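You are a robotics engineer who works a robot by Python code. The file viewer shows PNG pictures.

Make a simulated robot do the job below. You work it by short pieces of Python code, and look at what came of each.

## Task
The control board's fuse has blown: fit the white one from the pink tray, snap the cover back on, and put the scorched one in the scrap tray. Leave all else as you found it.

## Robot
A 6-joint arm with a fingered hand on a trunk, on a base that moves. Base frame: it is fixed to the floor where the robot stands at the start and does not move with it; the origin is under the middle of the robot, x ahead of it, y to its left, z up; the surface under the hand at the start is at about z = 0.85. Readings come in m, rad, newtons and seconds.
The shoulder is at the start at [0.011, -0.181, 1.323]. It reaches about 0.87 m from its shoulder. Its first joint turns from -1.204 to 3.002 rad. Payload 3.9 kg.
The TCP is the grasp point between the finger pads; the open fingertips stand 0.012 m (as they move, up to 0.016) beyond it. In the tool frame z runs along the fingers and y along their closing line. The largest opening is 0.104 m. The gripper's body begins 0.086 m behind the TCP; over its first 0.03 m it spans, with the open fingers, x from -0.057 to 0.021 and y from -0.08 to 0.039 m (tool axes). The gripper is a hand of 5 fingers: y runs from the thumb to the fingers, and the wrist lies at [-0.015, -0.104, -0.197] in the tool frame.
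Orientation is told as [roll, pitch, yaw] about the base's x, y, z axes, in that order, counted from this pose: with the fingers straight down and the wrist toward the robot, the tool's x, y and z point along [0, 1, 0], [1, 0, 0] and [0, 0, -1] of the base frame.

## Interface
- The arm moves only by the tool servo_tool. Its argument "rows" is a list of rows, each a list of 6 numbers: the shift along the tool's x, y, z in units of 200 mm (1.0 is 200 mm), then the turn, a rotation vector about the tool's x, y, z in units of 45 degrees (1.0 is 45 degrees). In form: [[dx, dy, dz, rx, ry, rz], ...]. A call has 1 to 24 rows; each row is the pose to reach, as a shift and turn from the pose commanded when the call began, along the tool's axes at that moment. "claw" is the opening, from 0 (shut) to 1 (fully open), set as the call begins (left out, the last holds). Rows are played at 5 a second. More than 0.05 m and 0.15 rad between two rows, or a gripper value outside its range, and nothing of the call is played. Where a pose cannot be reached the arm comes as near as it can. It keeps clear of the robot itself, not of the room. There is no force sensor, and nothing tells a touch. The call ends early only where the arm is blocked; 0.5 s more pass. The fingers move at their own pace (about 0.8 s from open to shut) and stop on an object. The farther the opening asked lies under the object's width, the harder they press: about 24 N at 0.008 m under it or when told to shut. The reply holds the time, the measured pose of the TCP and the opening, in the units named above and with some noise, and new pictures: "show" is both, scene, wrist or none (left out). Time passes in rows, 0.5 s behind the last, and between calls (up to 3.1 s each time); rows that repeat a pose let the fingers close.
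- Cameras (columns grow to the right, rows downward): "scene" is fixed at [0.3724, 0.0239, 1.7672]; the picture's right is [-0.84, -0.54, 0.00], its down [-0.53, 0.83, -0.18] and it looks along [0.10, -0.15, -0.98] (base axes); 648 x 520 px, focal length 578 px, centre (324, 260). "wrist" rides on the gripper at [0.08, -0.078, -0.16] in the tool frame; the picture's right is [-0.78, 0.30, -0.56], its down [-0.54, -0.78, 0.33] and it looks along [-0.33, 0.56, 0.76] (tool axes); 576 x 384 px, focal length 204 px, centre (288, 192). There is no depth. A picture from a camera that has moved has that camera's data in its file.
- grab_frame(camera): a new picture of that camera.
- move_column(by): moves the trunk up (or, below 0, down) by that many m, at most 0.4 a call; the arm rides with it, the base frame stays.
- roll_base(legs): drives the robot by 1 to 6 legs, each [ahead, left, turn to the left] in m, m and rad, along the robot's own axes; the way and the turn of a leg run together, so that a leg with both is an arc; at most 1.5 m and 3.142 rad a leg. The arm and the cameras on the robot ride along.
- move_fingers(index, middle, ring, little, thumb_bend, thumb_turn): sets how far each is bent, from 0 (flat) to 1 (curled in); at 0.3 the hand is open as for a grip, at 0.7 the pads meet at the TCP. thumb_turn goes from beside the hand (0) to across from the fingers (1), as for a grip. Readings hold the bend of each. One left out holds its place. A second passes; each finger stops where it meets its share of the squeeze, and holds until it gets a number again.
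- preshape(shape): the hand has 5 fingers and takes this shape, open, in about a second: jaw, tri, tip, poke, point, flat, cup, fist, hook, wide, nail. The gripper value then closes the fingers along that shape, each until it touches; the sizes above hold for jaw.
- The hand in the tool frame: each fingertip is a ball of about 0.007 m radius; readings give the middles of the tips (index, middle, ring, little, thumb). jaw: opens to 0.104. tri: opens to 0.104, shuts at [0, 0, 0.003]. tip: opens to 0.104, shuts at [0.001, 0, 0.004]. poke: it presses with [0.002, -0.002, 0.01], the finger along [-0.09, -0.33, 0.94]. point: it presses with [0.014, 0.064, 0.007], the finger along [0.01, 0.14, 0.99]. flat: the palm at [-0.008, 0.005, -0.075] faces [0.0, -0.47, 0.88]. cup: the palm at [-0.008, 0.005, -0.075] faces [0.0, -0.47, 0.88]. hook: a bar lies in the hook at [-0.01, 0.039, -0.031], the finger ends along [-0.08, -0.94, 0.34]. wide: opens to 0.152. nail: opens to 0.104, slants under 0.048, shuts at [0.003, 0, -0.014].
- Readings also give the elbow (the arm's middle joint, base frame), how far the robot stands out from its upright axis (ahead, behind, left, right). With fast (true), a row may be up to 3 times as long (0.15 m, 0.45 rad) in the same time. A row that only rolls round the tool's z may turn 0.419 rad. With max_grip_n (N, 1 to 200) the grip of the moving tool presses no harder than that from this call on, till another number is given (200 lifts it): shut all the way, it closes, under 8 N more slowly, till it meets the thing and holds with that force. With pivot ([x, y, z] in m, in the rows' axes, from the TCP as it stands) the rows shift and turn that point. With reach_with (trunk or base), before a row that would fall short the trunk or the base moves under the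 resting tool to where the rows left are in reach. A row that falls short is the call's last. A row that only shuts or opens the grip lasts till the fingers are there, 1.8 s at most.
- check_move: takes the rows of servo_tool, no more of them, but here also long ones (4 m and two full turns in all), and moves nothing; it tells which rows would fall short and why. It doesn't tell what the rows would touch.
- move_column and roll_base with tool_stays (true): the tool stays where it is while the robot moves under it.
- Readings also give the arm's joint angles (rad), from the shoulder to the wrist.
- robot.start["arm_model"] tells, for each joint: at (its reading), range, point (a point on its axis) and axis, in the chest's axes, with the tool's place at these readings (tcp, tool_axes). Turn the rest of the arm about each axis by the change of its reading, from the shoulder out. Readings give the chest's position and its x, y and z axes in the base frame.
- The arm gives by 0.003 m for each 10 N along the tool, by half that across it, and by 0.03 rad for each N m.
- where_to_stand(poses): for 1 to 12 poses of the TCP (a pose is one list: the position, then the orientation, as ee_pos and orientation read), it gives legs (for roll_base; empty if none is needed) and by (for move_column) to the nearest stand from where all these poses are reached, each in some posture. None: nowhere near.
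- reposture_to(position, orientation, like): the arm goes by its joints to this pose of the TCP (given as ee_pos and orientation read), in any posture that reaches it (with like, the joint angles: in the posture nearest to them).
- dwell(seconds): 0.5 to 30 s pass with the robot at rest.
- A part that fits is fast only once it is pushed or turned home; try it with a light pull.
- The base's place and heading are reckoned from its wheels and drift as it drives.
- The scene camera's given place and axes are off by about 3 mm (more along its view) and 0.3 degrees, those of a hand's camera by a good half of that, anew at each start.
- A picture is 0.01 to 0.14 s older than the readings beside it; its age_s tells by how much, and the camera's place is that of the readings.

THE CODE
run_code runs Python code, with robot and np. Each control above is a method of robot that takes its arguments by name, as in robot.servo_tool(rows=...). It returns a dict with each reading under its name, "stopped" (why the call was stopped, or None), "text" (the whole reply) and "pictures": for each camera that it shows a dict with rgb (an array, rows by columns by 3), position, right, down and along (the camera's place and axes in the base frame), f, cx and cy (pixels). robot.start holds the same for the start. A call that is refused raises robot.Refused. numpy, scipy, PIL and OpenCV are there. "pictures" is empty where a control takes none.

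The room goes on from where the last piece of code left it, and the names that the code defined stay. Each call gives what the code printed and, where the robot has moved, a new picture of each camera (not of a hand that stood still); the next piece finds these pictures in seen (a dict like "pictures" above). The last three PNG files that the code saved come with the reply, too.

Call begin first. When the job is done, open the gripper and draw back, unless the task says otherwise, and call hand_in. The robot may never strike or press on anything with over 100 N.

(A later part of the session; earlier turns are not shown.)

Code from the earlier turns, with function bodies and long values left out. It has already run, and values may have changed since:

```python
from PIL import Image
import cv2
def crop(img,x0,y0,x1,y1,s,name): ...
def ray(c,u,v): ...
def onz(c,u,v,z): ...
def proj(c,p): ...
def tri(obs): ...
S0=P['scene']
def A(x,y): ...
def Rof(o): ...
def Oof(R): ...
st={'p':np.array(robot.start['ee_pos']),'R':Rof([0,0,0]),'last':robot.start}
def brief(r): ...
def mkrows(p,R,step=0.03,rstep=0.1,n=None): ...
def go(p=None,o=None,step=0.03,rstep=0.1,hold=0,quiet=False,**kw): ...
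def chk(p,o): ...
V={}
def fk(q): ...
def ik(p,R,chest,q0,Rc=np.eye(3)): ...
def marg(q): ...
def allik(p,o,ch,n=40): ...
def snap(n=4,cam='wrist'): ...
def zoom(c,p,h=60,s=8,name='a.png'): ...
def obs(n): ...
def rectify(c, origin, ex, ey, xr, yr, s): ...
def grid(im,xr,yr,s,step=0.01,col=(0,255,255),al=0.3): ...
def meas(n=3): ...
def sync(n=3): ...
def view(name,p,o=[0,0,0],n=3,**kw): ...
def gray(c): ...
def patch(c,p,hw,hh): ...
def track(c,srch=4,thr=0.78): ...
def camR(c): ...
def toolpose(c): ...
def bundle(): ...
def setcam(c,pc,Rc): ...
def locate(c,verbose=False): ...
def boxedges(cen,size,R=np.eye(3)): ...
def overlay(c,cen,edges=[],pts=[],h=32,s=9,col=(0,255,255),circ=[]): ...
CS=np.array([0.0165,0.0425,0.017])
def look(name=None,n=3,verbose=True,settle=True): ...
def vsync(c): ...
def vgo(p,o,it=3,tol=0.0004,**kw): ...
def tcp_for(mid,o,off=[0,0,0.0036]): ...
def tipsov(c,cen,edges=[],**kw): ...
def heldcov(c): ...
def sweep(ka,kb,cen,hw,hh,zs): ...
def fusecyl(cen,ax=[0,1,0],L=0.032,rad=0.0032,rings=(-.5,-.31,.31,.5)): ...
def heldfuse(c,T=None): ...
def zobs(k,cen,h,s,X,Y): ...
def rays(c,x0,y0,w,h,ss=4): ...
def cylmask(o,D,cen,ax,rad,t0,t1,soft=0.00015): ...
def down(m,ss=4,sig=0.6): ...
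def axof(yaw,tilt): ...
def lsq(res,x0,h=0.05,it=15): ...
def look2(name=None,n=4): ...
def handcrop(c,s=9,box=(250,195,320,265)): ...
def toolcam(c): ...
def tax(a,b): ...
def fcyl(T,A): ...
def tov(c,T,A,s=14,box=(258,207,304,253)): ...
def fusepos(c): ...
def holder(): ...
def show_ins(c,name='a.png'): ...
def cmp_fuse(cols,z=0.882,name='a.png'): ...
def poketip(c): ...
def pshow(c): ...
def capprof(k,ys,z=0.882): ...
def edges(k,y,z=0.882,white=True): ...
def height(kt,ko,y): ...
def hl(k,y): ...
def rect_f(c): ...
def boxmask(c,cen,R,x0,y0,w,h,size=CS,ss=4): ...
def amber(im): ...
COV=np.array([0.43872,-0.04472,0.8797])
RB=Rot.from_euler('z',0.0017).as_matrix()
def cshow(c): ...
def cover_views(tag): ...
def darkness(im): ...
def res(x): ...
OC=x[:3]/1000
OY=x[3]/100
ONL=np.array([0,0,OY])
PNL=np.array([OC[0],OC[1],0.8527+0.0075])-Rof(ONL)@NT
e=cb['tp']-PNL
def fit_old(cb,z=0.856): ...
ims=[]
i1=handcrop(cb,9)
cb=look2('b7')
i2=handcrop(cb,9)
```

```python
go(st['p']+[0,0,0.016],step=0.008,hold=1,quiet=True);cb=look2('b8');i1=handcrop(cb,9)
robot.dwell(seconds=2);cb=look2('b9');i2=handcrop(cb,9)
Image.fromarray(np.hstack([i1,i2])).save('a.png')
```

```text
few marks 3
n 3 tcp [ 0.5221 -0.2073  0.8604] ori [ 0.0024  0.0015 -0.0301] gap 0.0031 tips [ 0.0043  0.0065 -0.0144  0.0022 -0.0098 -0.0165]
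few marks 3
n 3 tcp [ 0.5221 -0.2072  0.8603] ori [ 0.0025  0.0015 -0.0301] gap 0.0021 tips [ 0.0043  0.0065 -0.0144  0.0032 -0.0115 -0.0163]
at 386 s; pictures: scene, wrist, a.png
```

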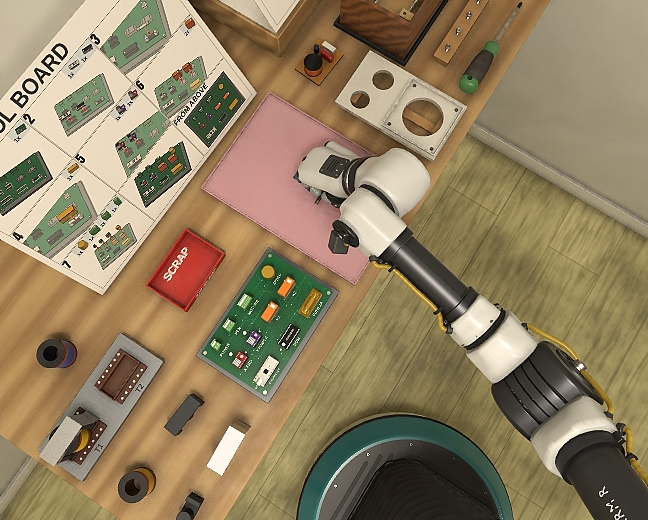

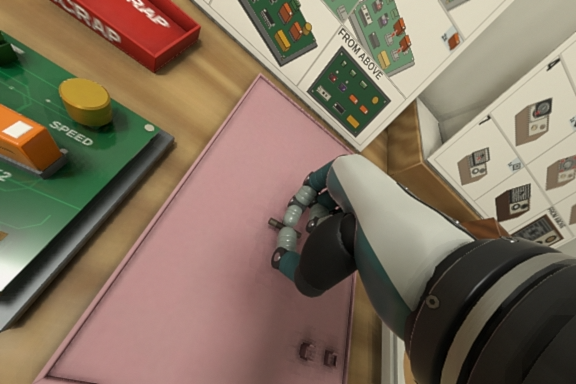

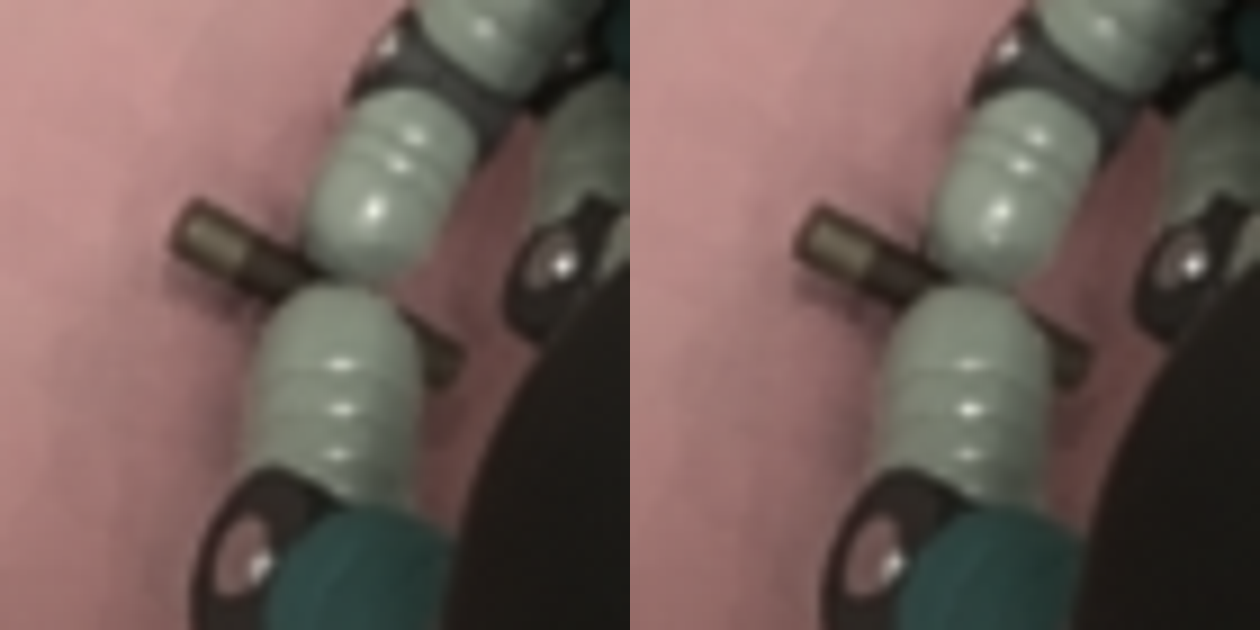

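```python
xr=(-0.09,0.07);yr=(-0.72,-0.57)
Image.fromarray(np.hstack([grid(rectify(V[k],[0,0,0.869],[0,-1,0],[-1,0,0],xr,yr,3800),xr,yr,3800,al=.2) for k in ['j4','k6']])).save('a.png')
vsync(V['b9'])
print(chk([0.635,-0.12,0.915],[0,0,0]))
print(chk([0.635,0.01,0.85],[0,0,0]))
```

```text
every row is in reach
fingertips at the last pose, as now bent (base frame): [[0.64, -0.116, 0.929], [0.631, -0.128, 0.972], [0.629, -0.145, 0.979], [0.628, -0.157, 0.984], [0.623, -0.117, 0.931]]
every row is in reach
fingertips at the last pose, as now bent (base frame): [[0.64, 0.014, 0.864], [0.631, 0.002, 0.907], [0.629, -0.015, 0.914], [0.628, -0.027, 0.919], [0.623, 0.013, 0.866]]
at 386 s; pictures: scene, wrist, a.png
```

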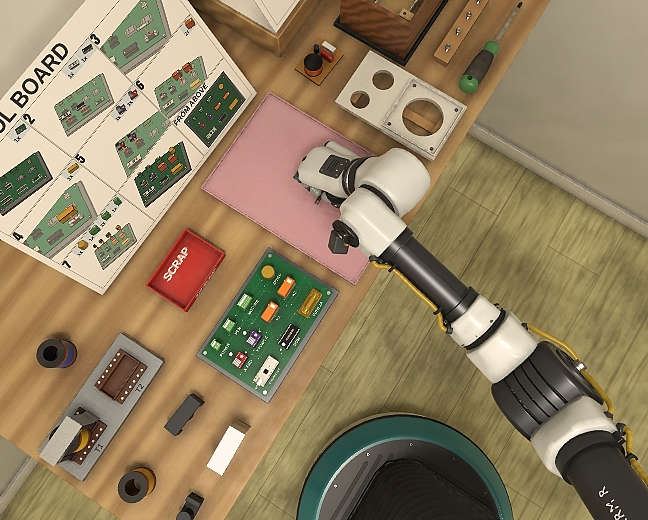

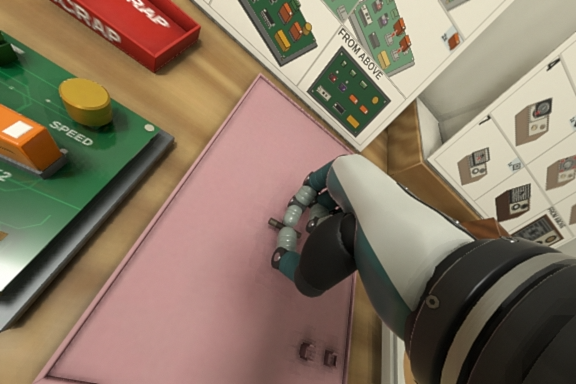

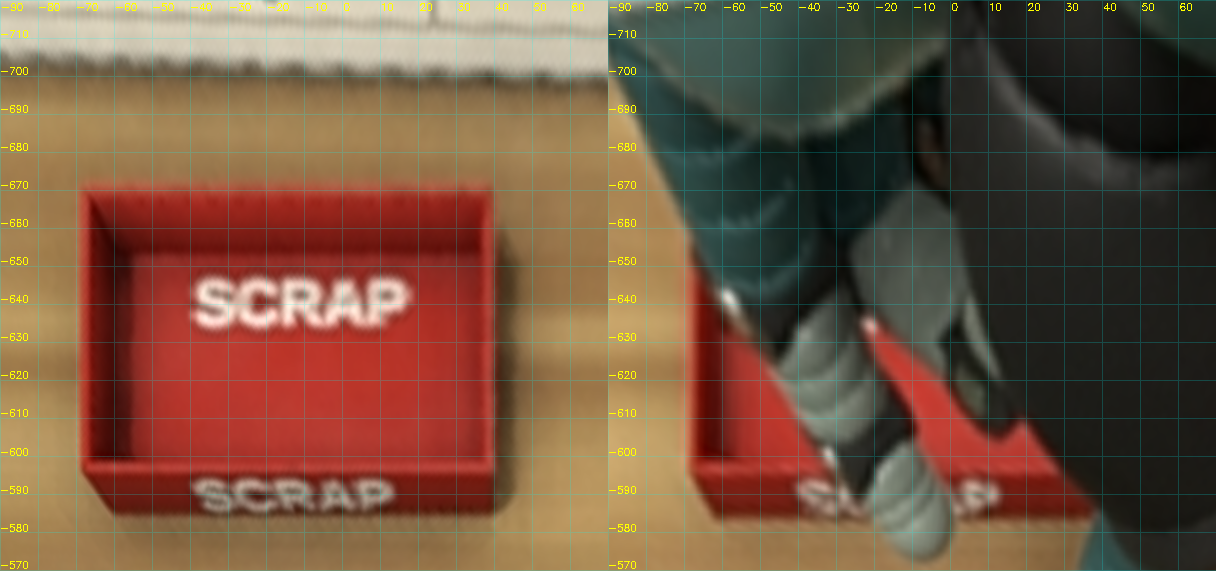

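```python
ch=np.array(st['last']['chest position']);q=np.array(st['last']['joint angles'])
for yaw in [1.2,1.5]:
    qq=q.copy()
    for p,o in [([0.57,-0.19,0.875],[0,0,yaw/2]),([0.60,-0.17,0.885],[0,0,yaw]),([0.63,-0.09,0.89],[0,0,yaw]),([0.634,0.012,0.89],[0,0,yaw]),([0.634,0.012,0.85],[0,0,yaw])]:
        qq,e=ik(p,Rof(o),ch,qq);print(yaw,p,qq,round(e,4),round(marg(qq),2))
    print(chk([0.634,0.012,0.85],[0,0,yaw]))
```

```text
1.2 [0.57, -0.19, 0.875] [ 1.0026  0.4668  0.      0.3395  0.8632 -1.0911 -1.2438] 0.0093 0.3
1.2 [0.6, -0.17, 0.885] [ 1.0624  0.4221  0.      0.3381  0.8258 -1.291  -1.7011] 0.0559 0.3
1.2 [0.63, -0.09, 0.89] [ 1.0944  0.3023  0.      0.3274  0.7719 -1.2464 -1.6073] 0.0496 0.29
1.2 [0.634, 0.012, 0.89] [ 1.1077  0.1605  0.      0.3157  0.7145 -1.2194 -1.4975] 0.0312 0.28
1.2 [0.634, 0.012, 0.85] [ 1.0485  0.1524  0.      0.3156  0.7266 -1.1345 -1.5343] 0.0419 0.28
would fall short: row 4, 5, 6 (row 4: the arm is stretched; short by 0.007 m and 0.035 rad; the last pose is in reach with the trunk moved by -0.25 m; with reach_with the robot looks for a place from which the rows are in reach)
fingertips at the last pose, as now bent (base frame): [[0.631, 0.019, 0.864], [0.639, 0.007, 0.907], [0.654, -0.001, 0.914], [0.665, -0.007, 0.919], [0.626, 0.003, 0.866]]
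1.5 [0.57, -0.19, 0.875] [ 1.0064  0.472   0.      0.3433  0.8832 -1.1525 -1.3758] 0.0191 0.31
1.5 [0.6, -0.17, 0.885] [ 1.0808  0.4055  0.      0.3319  0.7641 -1.3993 -1.9397] 0.0738 0.3
1.5 [0.63, -0.09, 0.89] [ 1.1099  0.2903  0.      0.3235  0.7297 -1.3581 -1.8463] 0.0683 0.29
1.5 [0.634, 0.012, 0.89] [ 1.1205  0.1533  0.      0.3147  0.6942 -1.3341 -1.7382] 0.0507 0.28
1.5 [0.634, 0.012, 0.85] [ 1.0629  0.1456  0.      0.314   0.7005 -1.2517 -1.7728] 0.0608 0.28
would fall short: row 4, 5, 6 (row 4: the arm is stretched; short by 0.035 m and 0.209 rad; the last pose is in reach with the trunk moved by -0.2 m; with reach_with the robot looks for a place from which the rows are in reach)
fingertips at the last pose, as now bent (base frame): [[0.629, 0.018, 0.864], [0.64, 0.009, 0.907], [0.657, 0.006, 0.914], [0.669, 0.004, 0.919], [0.629, 0.001, 0.866]]
at 386 s; pictures: scene, wrist
```

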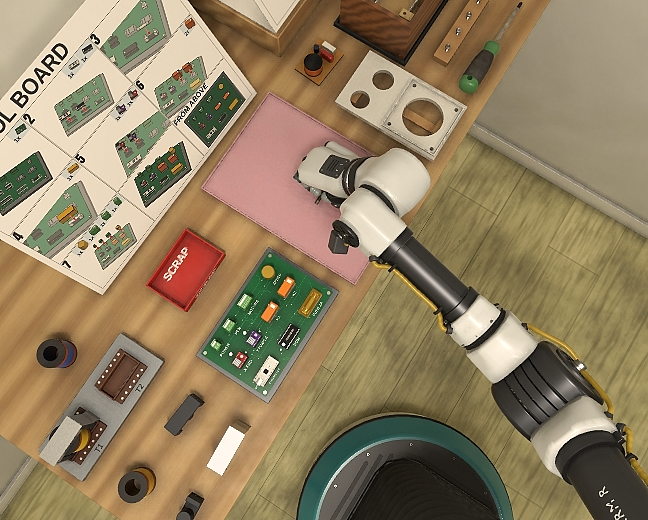

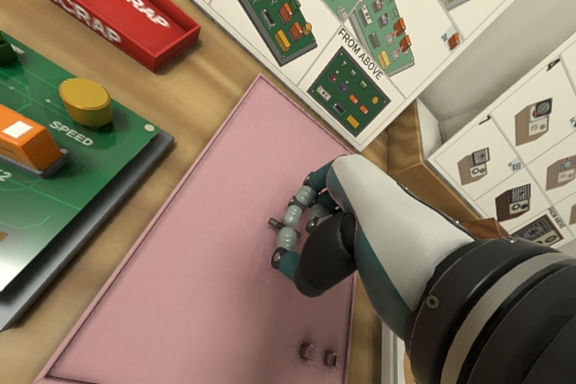

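```python
for yaw in [0.6,0.8,-0.8,-1.0,-1.2]:
    qq=q.copy();out=[]
    for p,o in [([0.57,-0.17,0.88],[0,0,0]),([0.62,-0.09,0.89],[0,0,yaw/2]),([0.634,0.012,0.89],[0,0,yaw]),([0.634,0.012,0.85],[0,0,yaw])]:
        qq,e=ik(p,Rof(o),ch,qq);out.append((round(e,4),round(marg(qq),2),round(qq[3],2)))
    print(yaw,np.array(out).ravel(),qq,chk([0.634,0.012,0.85],[0,0,yaw]).split('\n')[0])
```

```text
0.6 [0.     0.79   1.02   0.     0.67   0.75   0.     0.53   0.63   0.0046 0.26   0.29  ] [ 1.0323  0.1231  0.      0.2921  0.605  -0.8752 -0.973 ] would fall short: row 6 (row 6: the arm is stretched; short by 0.008 m and 0.017 rad; the last pose is in reach with the trunk moved by -0.1 m; with reach_with the robot looks for a place from which the rows are in reach)
0.8 [0.     0.79   1.02   0.     0.62   0.65   0.005  0.27   0.3    0.0164 0.27   0.31  ] [ 1.0354  0.1401  0.      0.3051  0.6786 -0.9642 -1.1818] would fall short: row 6 (row 6: the arm is stretched; short by 0.041 m and 0.14 rad; the last pose is in reach with the trunk moved by -0.15 m; with reach_with the robot looks for a place from which the rows are in reach)
-0.8 [0.   0.79 1.02 0.   0.54 0.86 0.   0.31 0.6  0.   0.29 0.33] [ 0.9009 -0.0848  0.      0.3286 -0.6905 -0.8953  1.2068] every row is in reach
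-1.0 [0.     0.79   1.02   0.     0.52   0.84   0.     0.29   0.38   0.0059 0.01   0.04  ] [ 1.0346 -0.0963  0.      0.043  -0.8068 -0.8922  1.5372] would fall short: row 6 (row 6: joint 3 at its end (1 is at the shoulder); short by 0.006 m and 0.017 rad; another posture of the arm reaches the last pose; with reach_with the robot looks for a place from which the rows are in reach)
-1.2 [0.     0.79   1.02   0.     0.5    0.8    0.0059 0.01   0.05   0.0176 0.01   0.04  ] [ 1.0398 -0.1094  0.      0.0418 -0.8126 -0.9862  1.7111] would fall short: row 6 (row 6: joint 3 at its end (1 is at the shoulder); short by 0.024 m and 0.122 rad; the last pose is in reach with the trunk moved by -0.15 m; with reach_with the robot looks for a place from which the rows are in reach)
at 386 s; pictures: scene, wrist
```

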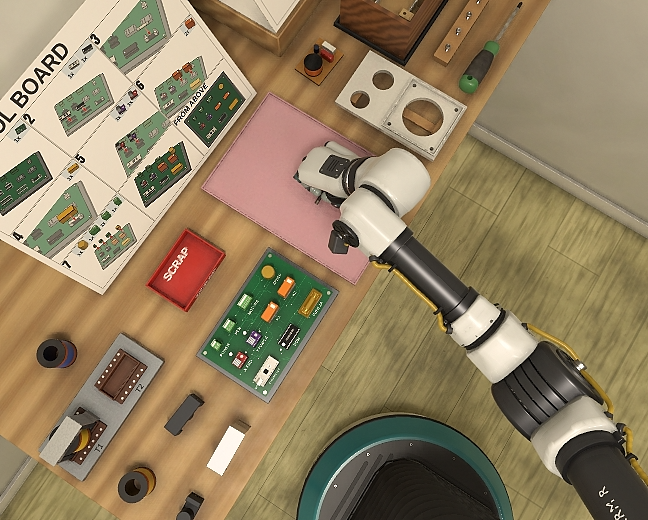

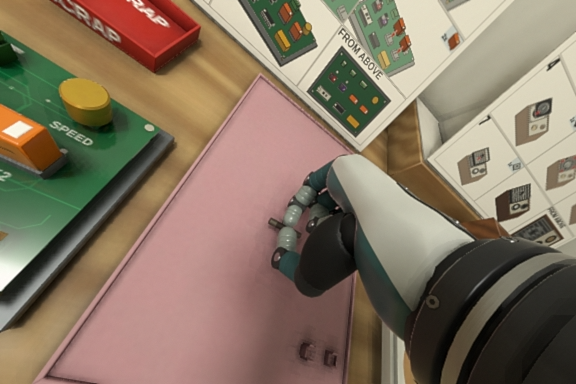

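```python
go([0.535,-0.20,0.878],[0,0,-0.03],step=0.008,hold=0,quiet=True)
go([0.60,-0.13,0.885],[0,0,-0.4],step=0.012,rstep=0.05,hold=0,quiet=True);cb=look2('d0');i1=handcrop(cb,9)
go([0.632,0.014,0.885],[0,0,-0.75],step=0.014,rstep=0.05,hold=1,quiet=True);cb=look2('d1');i2=handcrop(cb,9)
Image.fromarray(np.hstack([i1,i2])).save('a.png')
rim=[np.array(p) for p in [[0.597,-0.039,0.869],[0.671,-0.039,0.869],[0.671,0.069,0.869],[0.597,0.069,0.869]]]
RE=list(zip(rim,rim[1:]+rim[:1]))
Image.fromarray(overlay(cb,[0.634,0.015,0.875],RE,h=85,s=5)).save('b.png')
```

```text
few marks 2
n 2 tcp [ 0.5995 -0.1296  0.8854] ori [-0.0007 -0.005  -0.3919] gap 0.0021 tips [ 0.0043  0.0065 -0.0144  0.0032 -0.0115 -0.0163]
few marks 4
n 4 tcp [0.6305 0.0145 0.8866] ori [ 0.0008  0.0024 -0.7407] gap 0.0021 tips [ 0.0043  0.0065 -0.0144  0.0032 -0.0115 -0.0163]
at 393 s; pictures: scene, wrist, a.png, b.png
```

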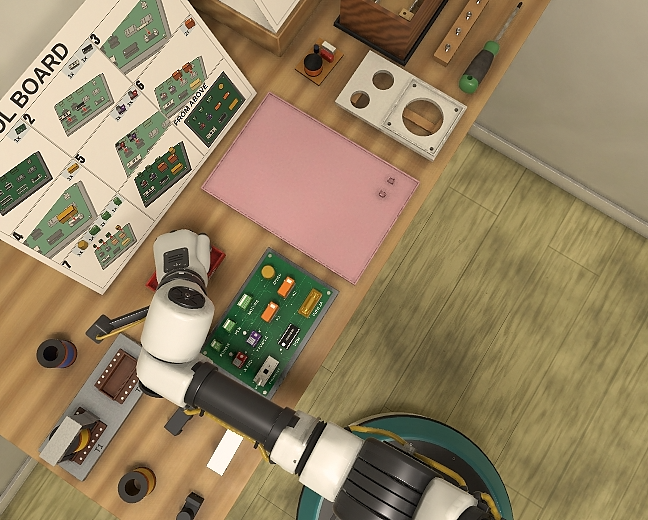

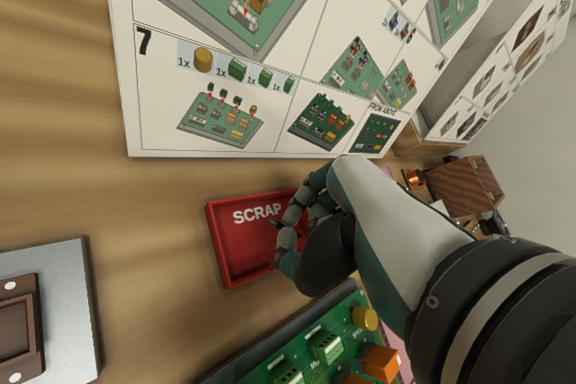

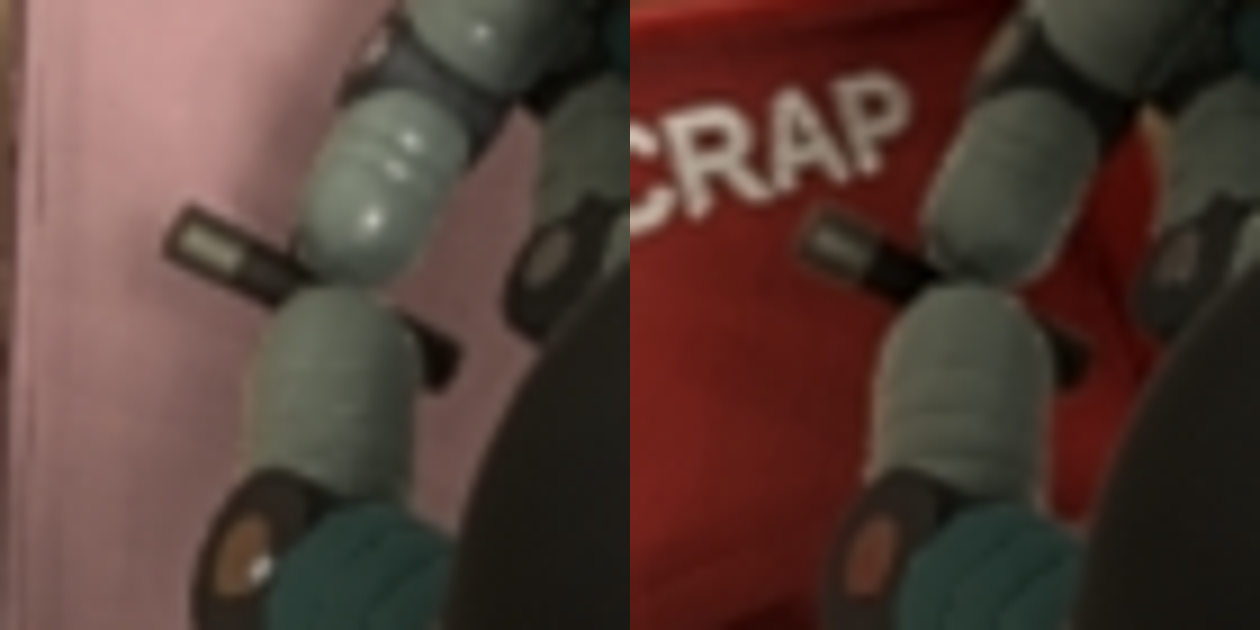

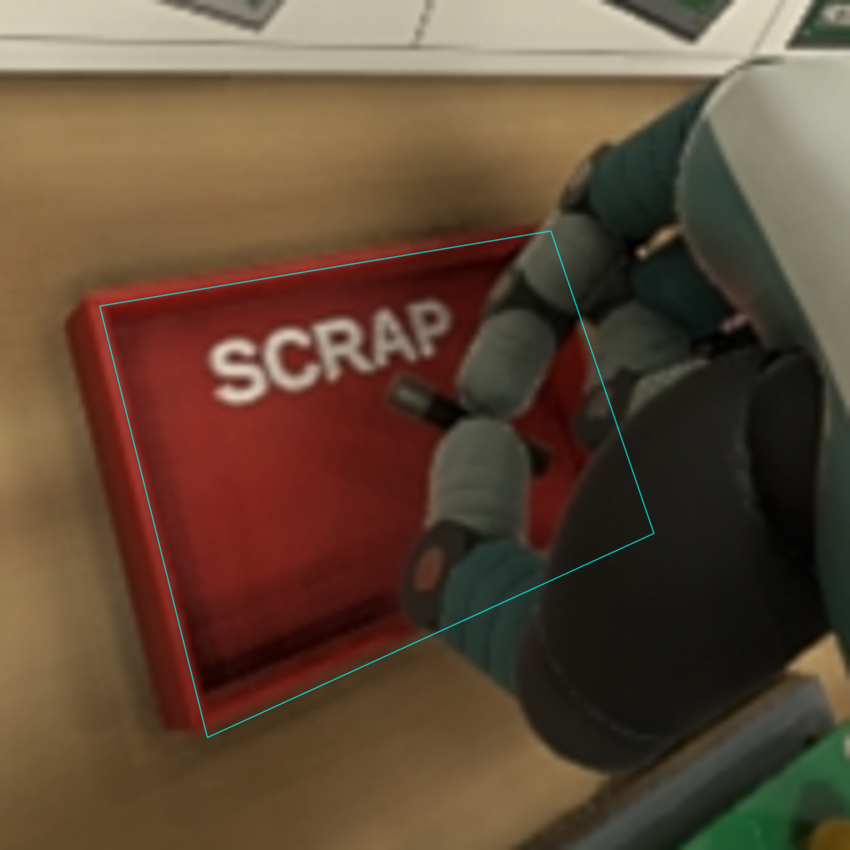

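```python
go(st['p']+[0.0035,0,-0.018],step=0.006,hold=1,quiet=True);cb=look2('d2')
e=cb['tp']-np.array([0.6345,0.0145,0.854])
go(st['p']-e,step=0.003,hold=1,quiet=True);cb=look2('d3');i1=overlay(cb,[0.634,0.015,0.865],[],h=75,s=4)
go(hold=4,claw=0.115,quiet=True);cb=look2('d4');i2=overlay(cb,[0.634,0.015,0.865],[],h=75,s=4)
Image.fromarray(np.hstack([i1,i2])).save('a.png')
```

```text
few marks 2
n 2 tcp [0.6348 0.0146 0.8681] ori [ 0.0009  0.0018 -0.7415] gap 0.0021 tips [ 0.0043  0.0065 -0.0144  0.0032 -0.0115 -0.0163]
few marks 2
n 2 tcp [0.6333 0.0147 0.8534] ori [ 0.0009  0.0025 -0.7412] gap 0.0021 tips [ 0.0043  0.0065 -0.0144  0.0032 -0.0115 -0.0163]
few marks 2
n 2 tcp [0.6334 0.0147 0.8536] ori [ 0.001   0.0025 -0.7412] gap 0.0121 tips [ 0.0036  0.0128 -0.0146  0.0026 -0.0141 -0.0163]
at 399 s; pictures: scene, wrist, a.png
```

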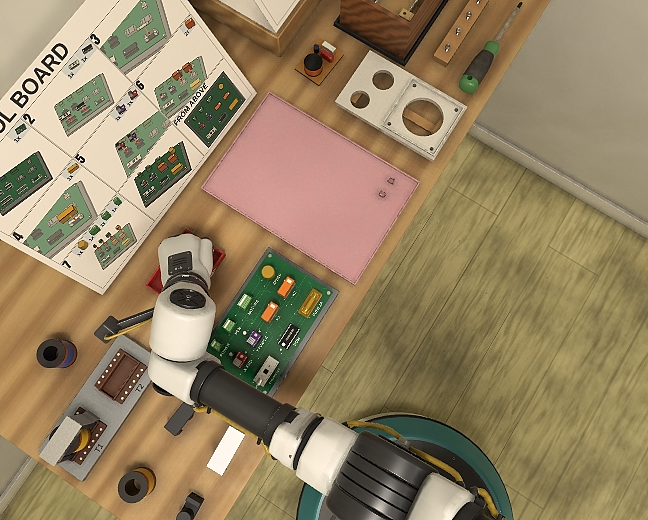

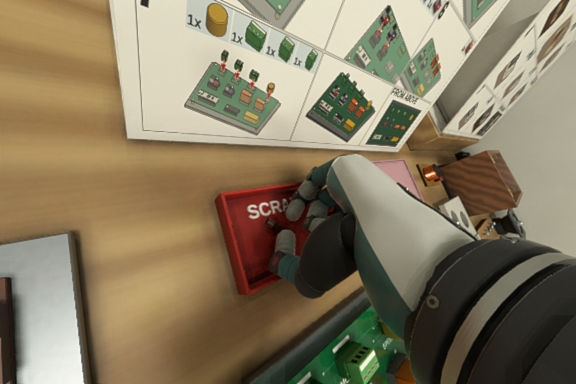

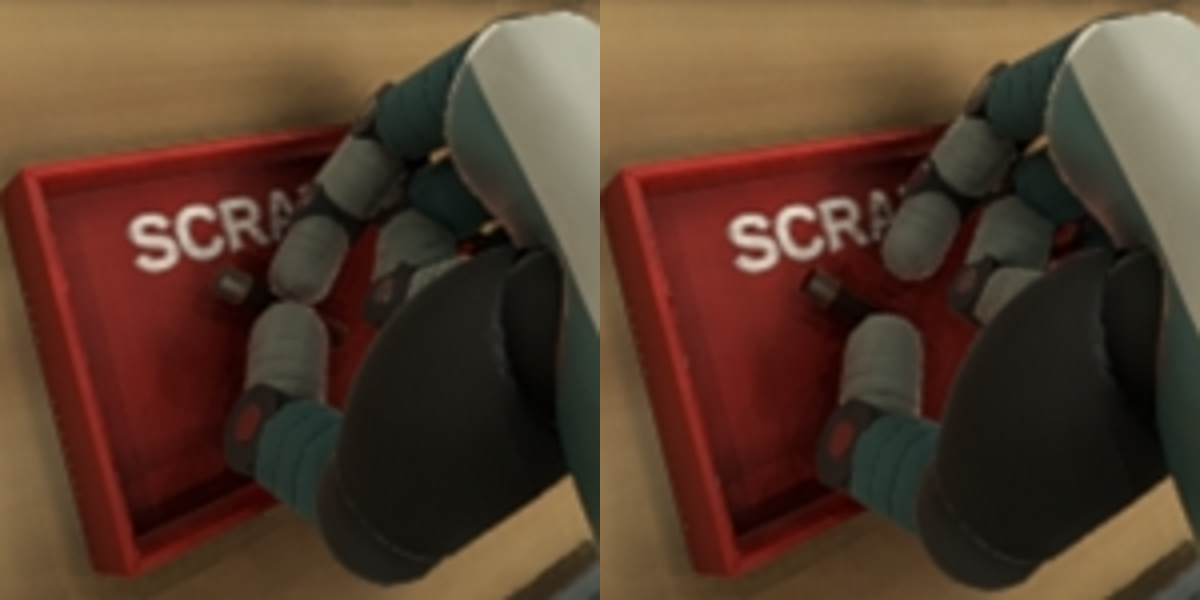

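```python
go(st['p']+[0,0,0.04],step=0.007,hold=0,quiet=True)
go([0.58,-0.03,0.96],[0,0,-0.4],step=0.02,hold=0,quiet=True)
go([0.50,-0.12,0.95],[0,0,0],step=0.02,hold=1,quiet=True);cb=look2('fin',n=5);vsync(cb)
Image.fromarray(np.hstack([overlay(cb,COV,boxedges(COV,CS,RB),h=40,s=7),overlay(cb,[0.634,0.015,0.86],[],h=56,s=5)])).save('a.png')
go([0.42,-0.20,1.03],[0,0,0],hold=0,quiet=True)
robot.preshape(shape='jaw')
r=go(hold=4,claw=1.0,max_grip_n=200)
sc=snap(4,'scene')
d=np.abs(cv2.GaussianBlur(sc['rgb'].astype(float)-S0['rgb'].astype(float),(0,0),1)).max(2)
Image.fromarray(np.hstack([sc['rgb'],np.dstack([np.clip(d*4,0,255).astype(np.uint8)]*3)])).save('b.png')
crop(sc['rgb'],135,215,355,415,5,'c.png')
```

```text
n 28 tcp [ 0.4986 -0.1203  0.9506] ori [-0.0023 -0.0011  0.    ] gap 0.0124 tips [ 0.0036  0.0128 -0.0146  0.0026 -0.0141 -0.0163]
t 409.7 pos [ 0.4205 -0.2012  1.0289] ori [-0.003 -0.002  0.001] gap 0.098 stopped None | cmd [ 0.42 -0.2   1.03] [0. 0. 0.]
at 411 s; pictures: scene, wrist, a.png, b.png, c.png
```

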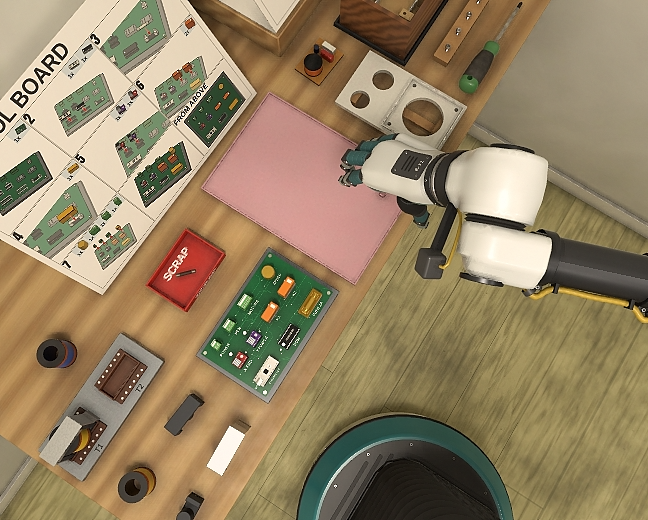

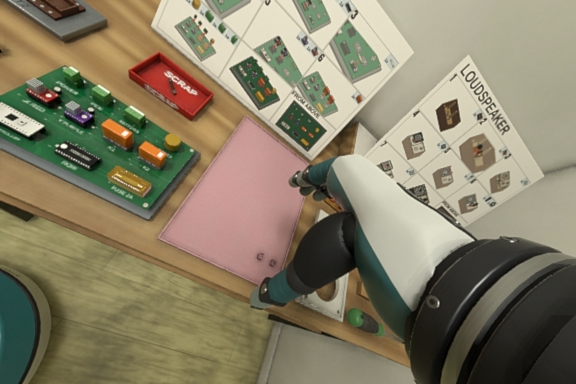

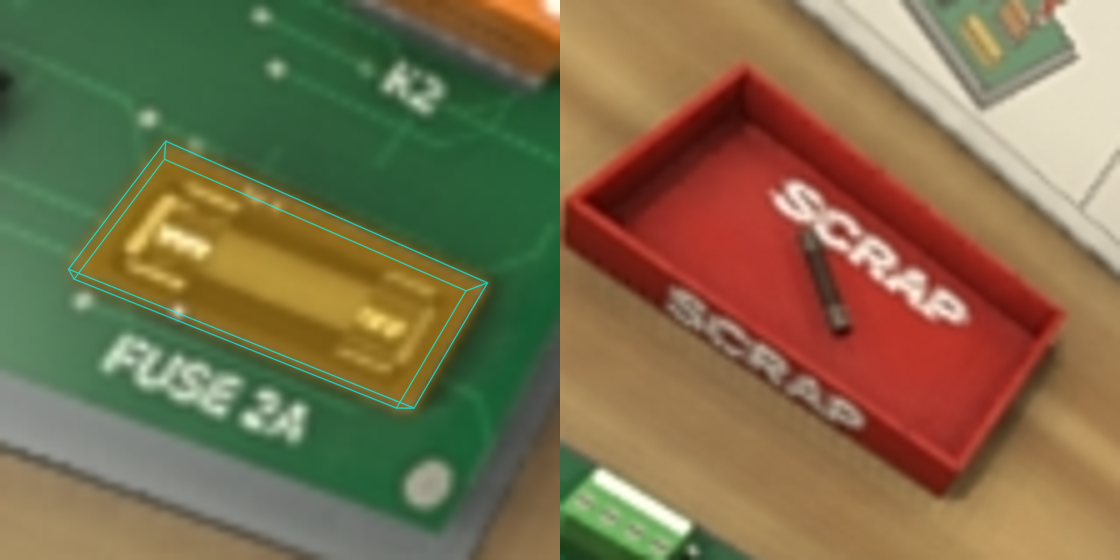

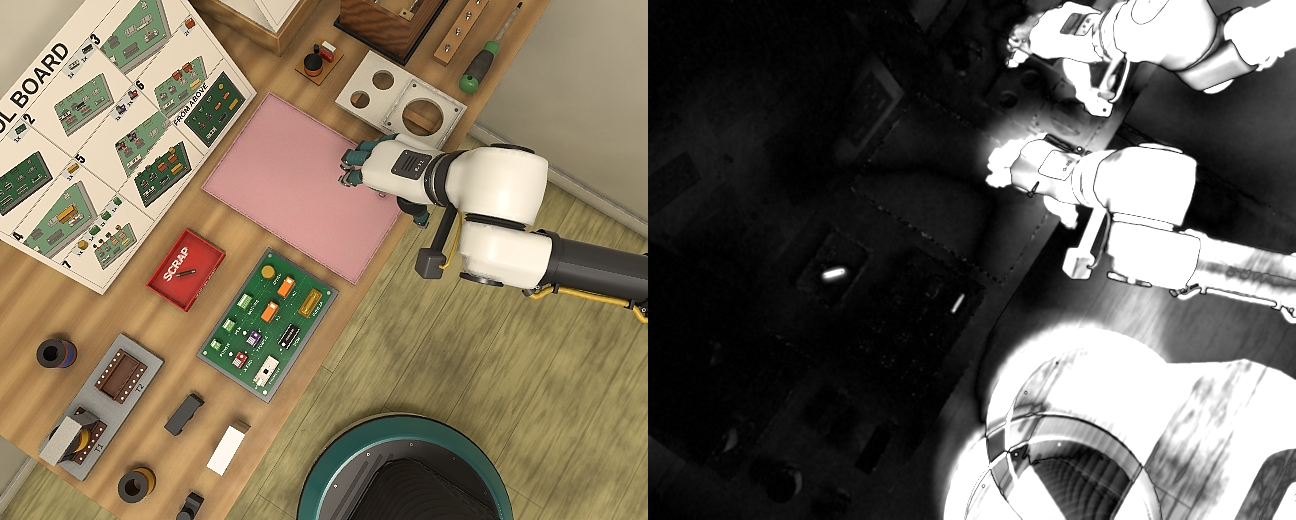

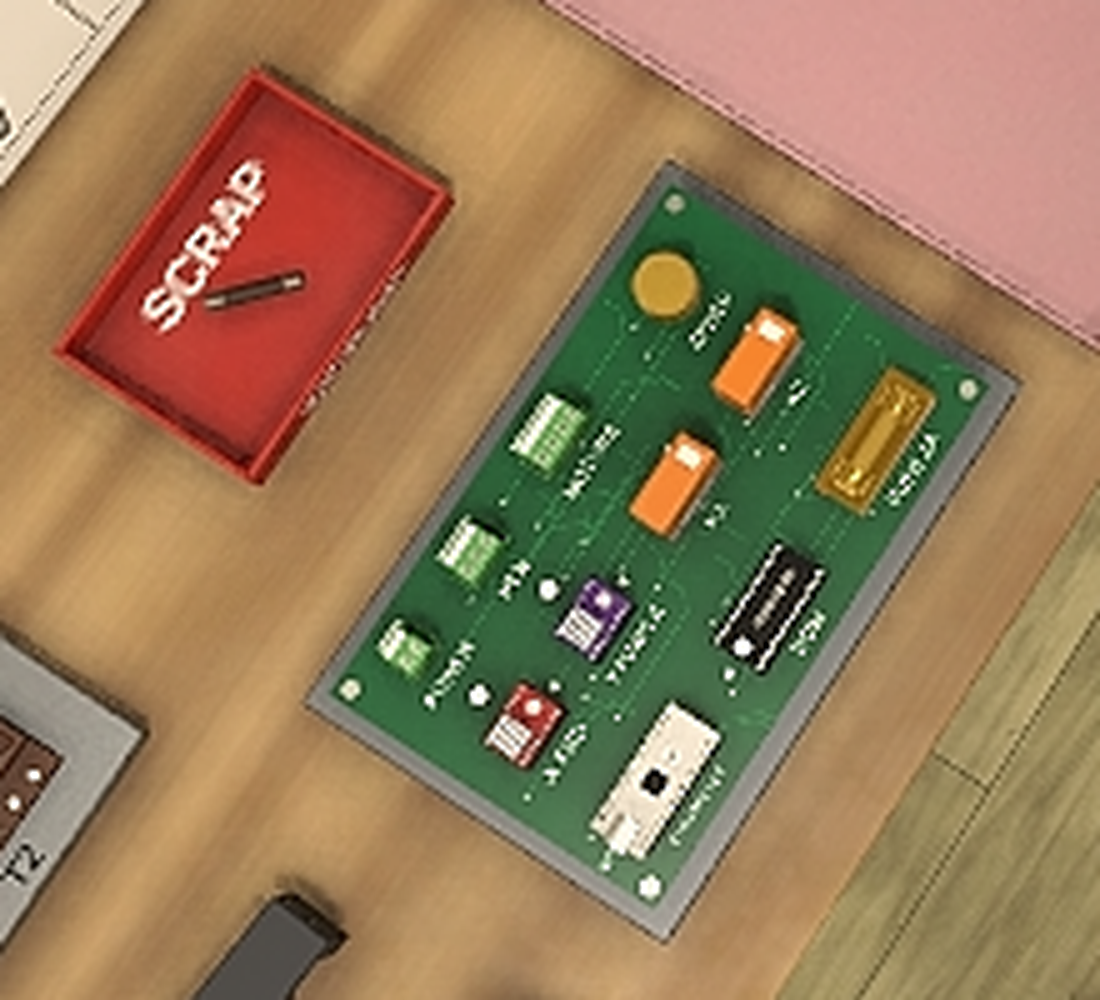

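Request:
hand_in()

```text
Handed in.
```

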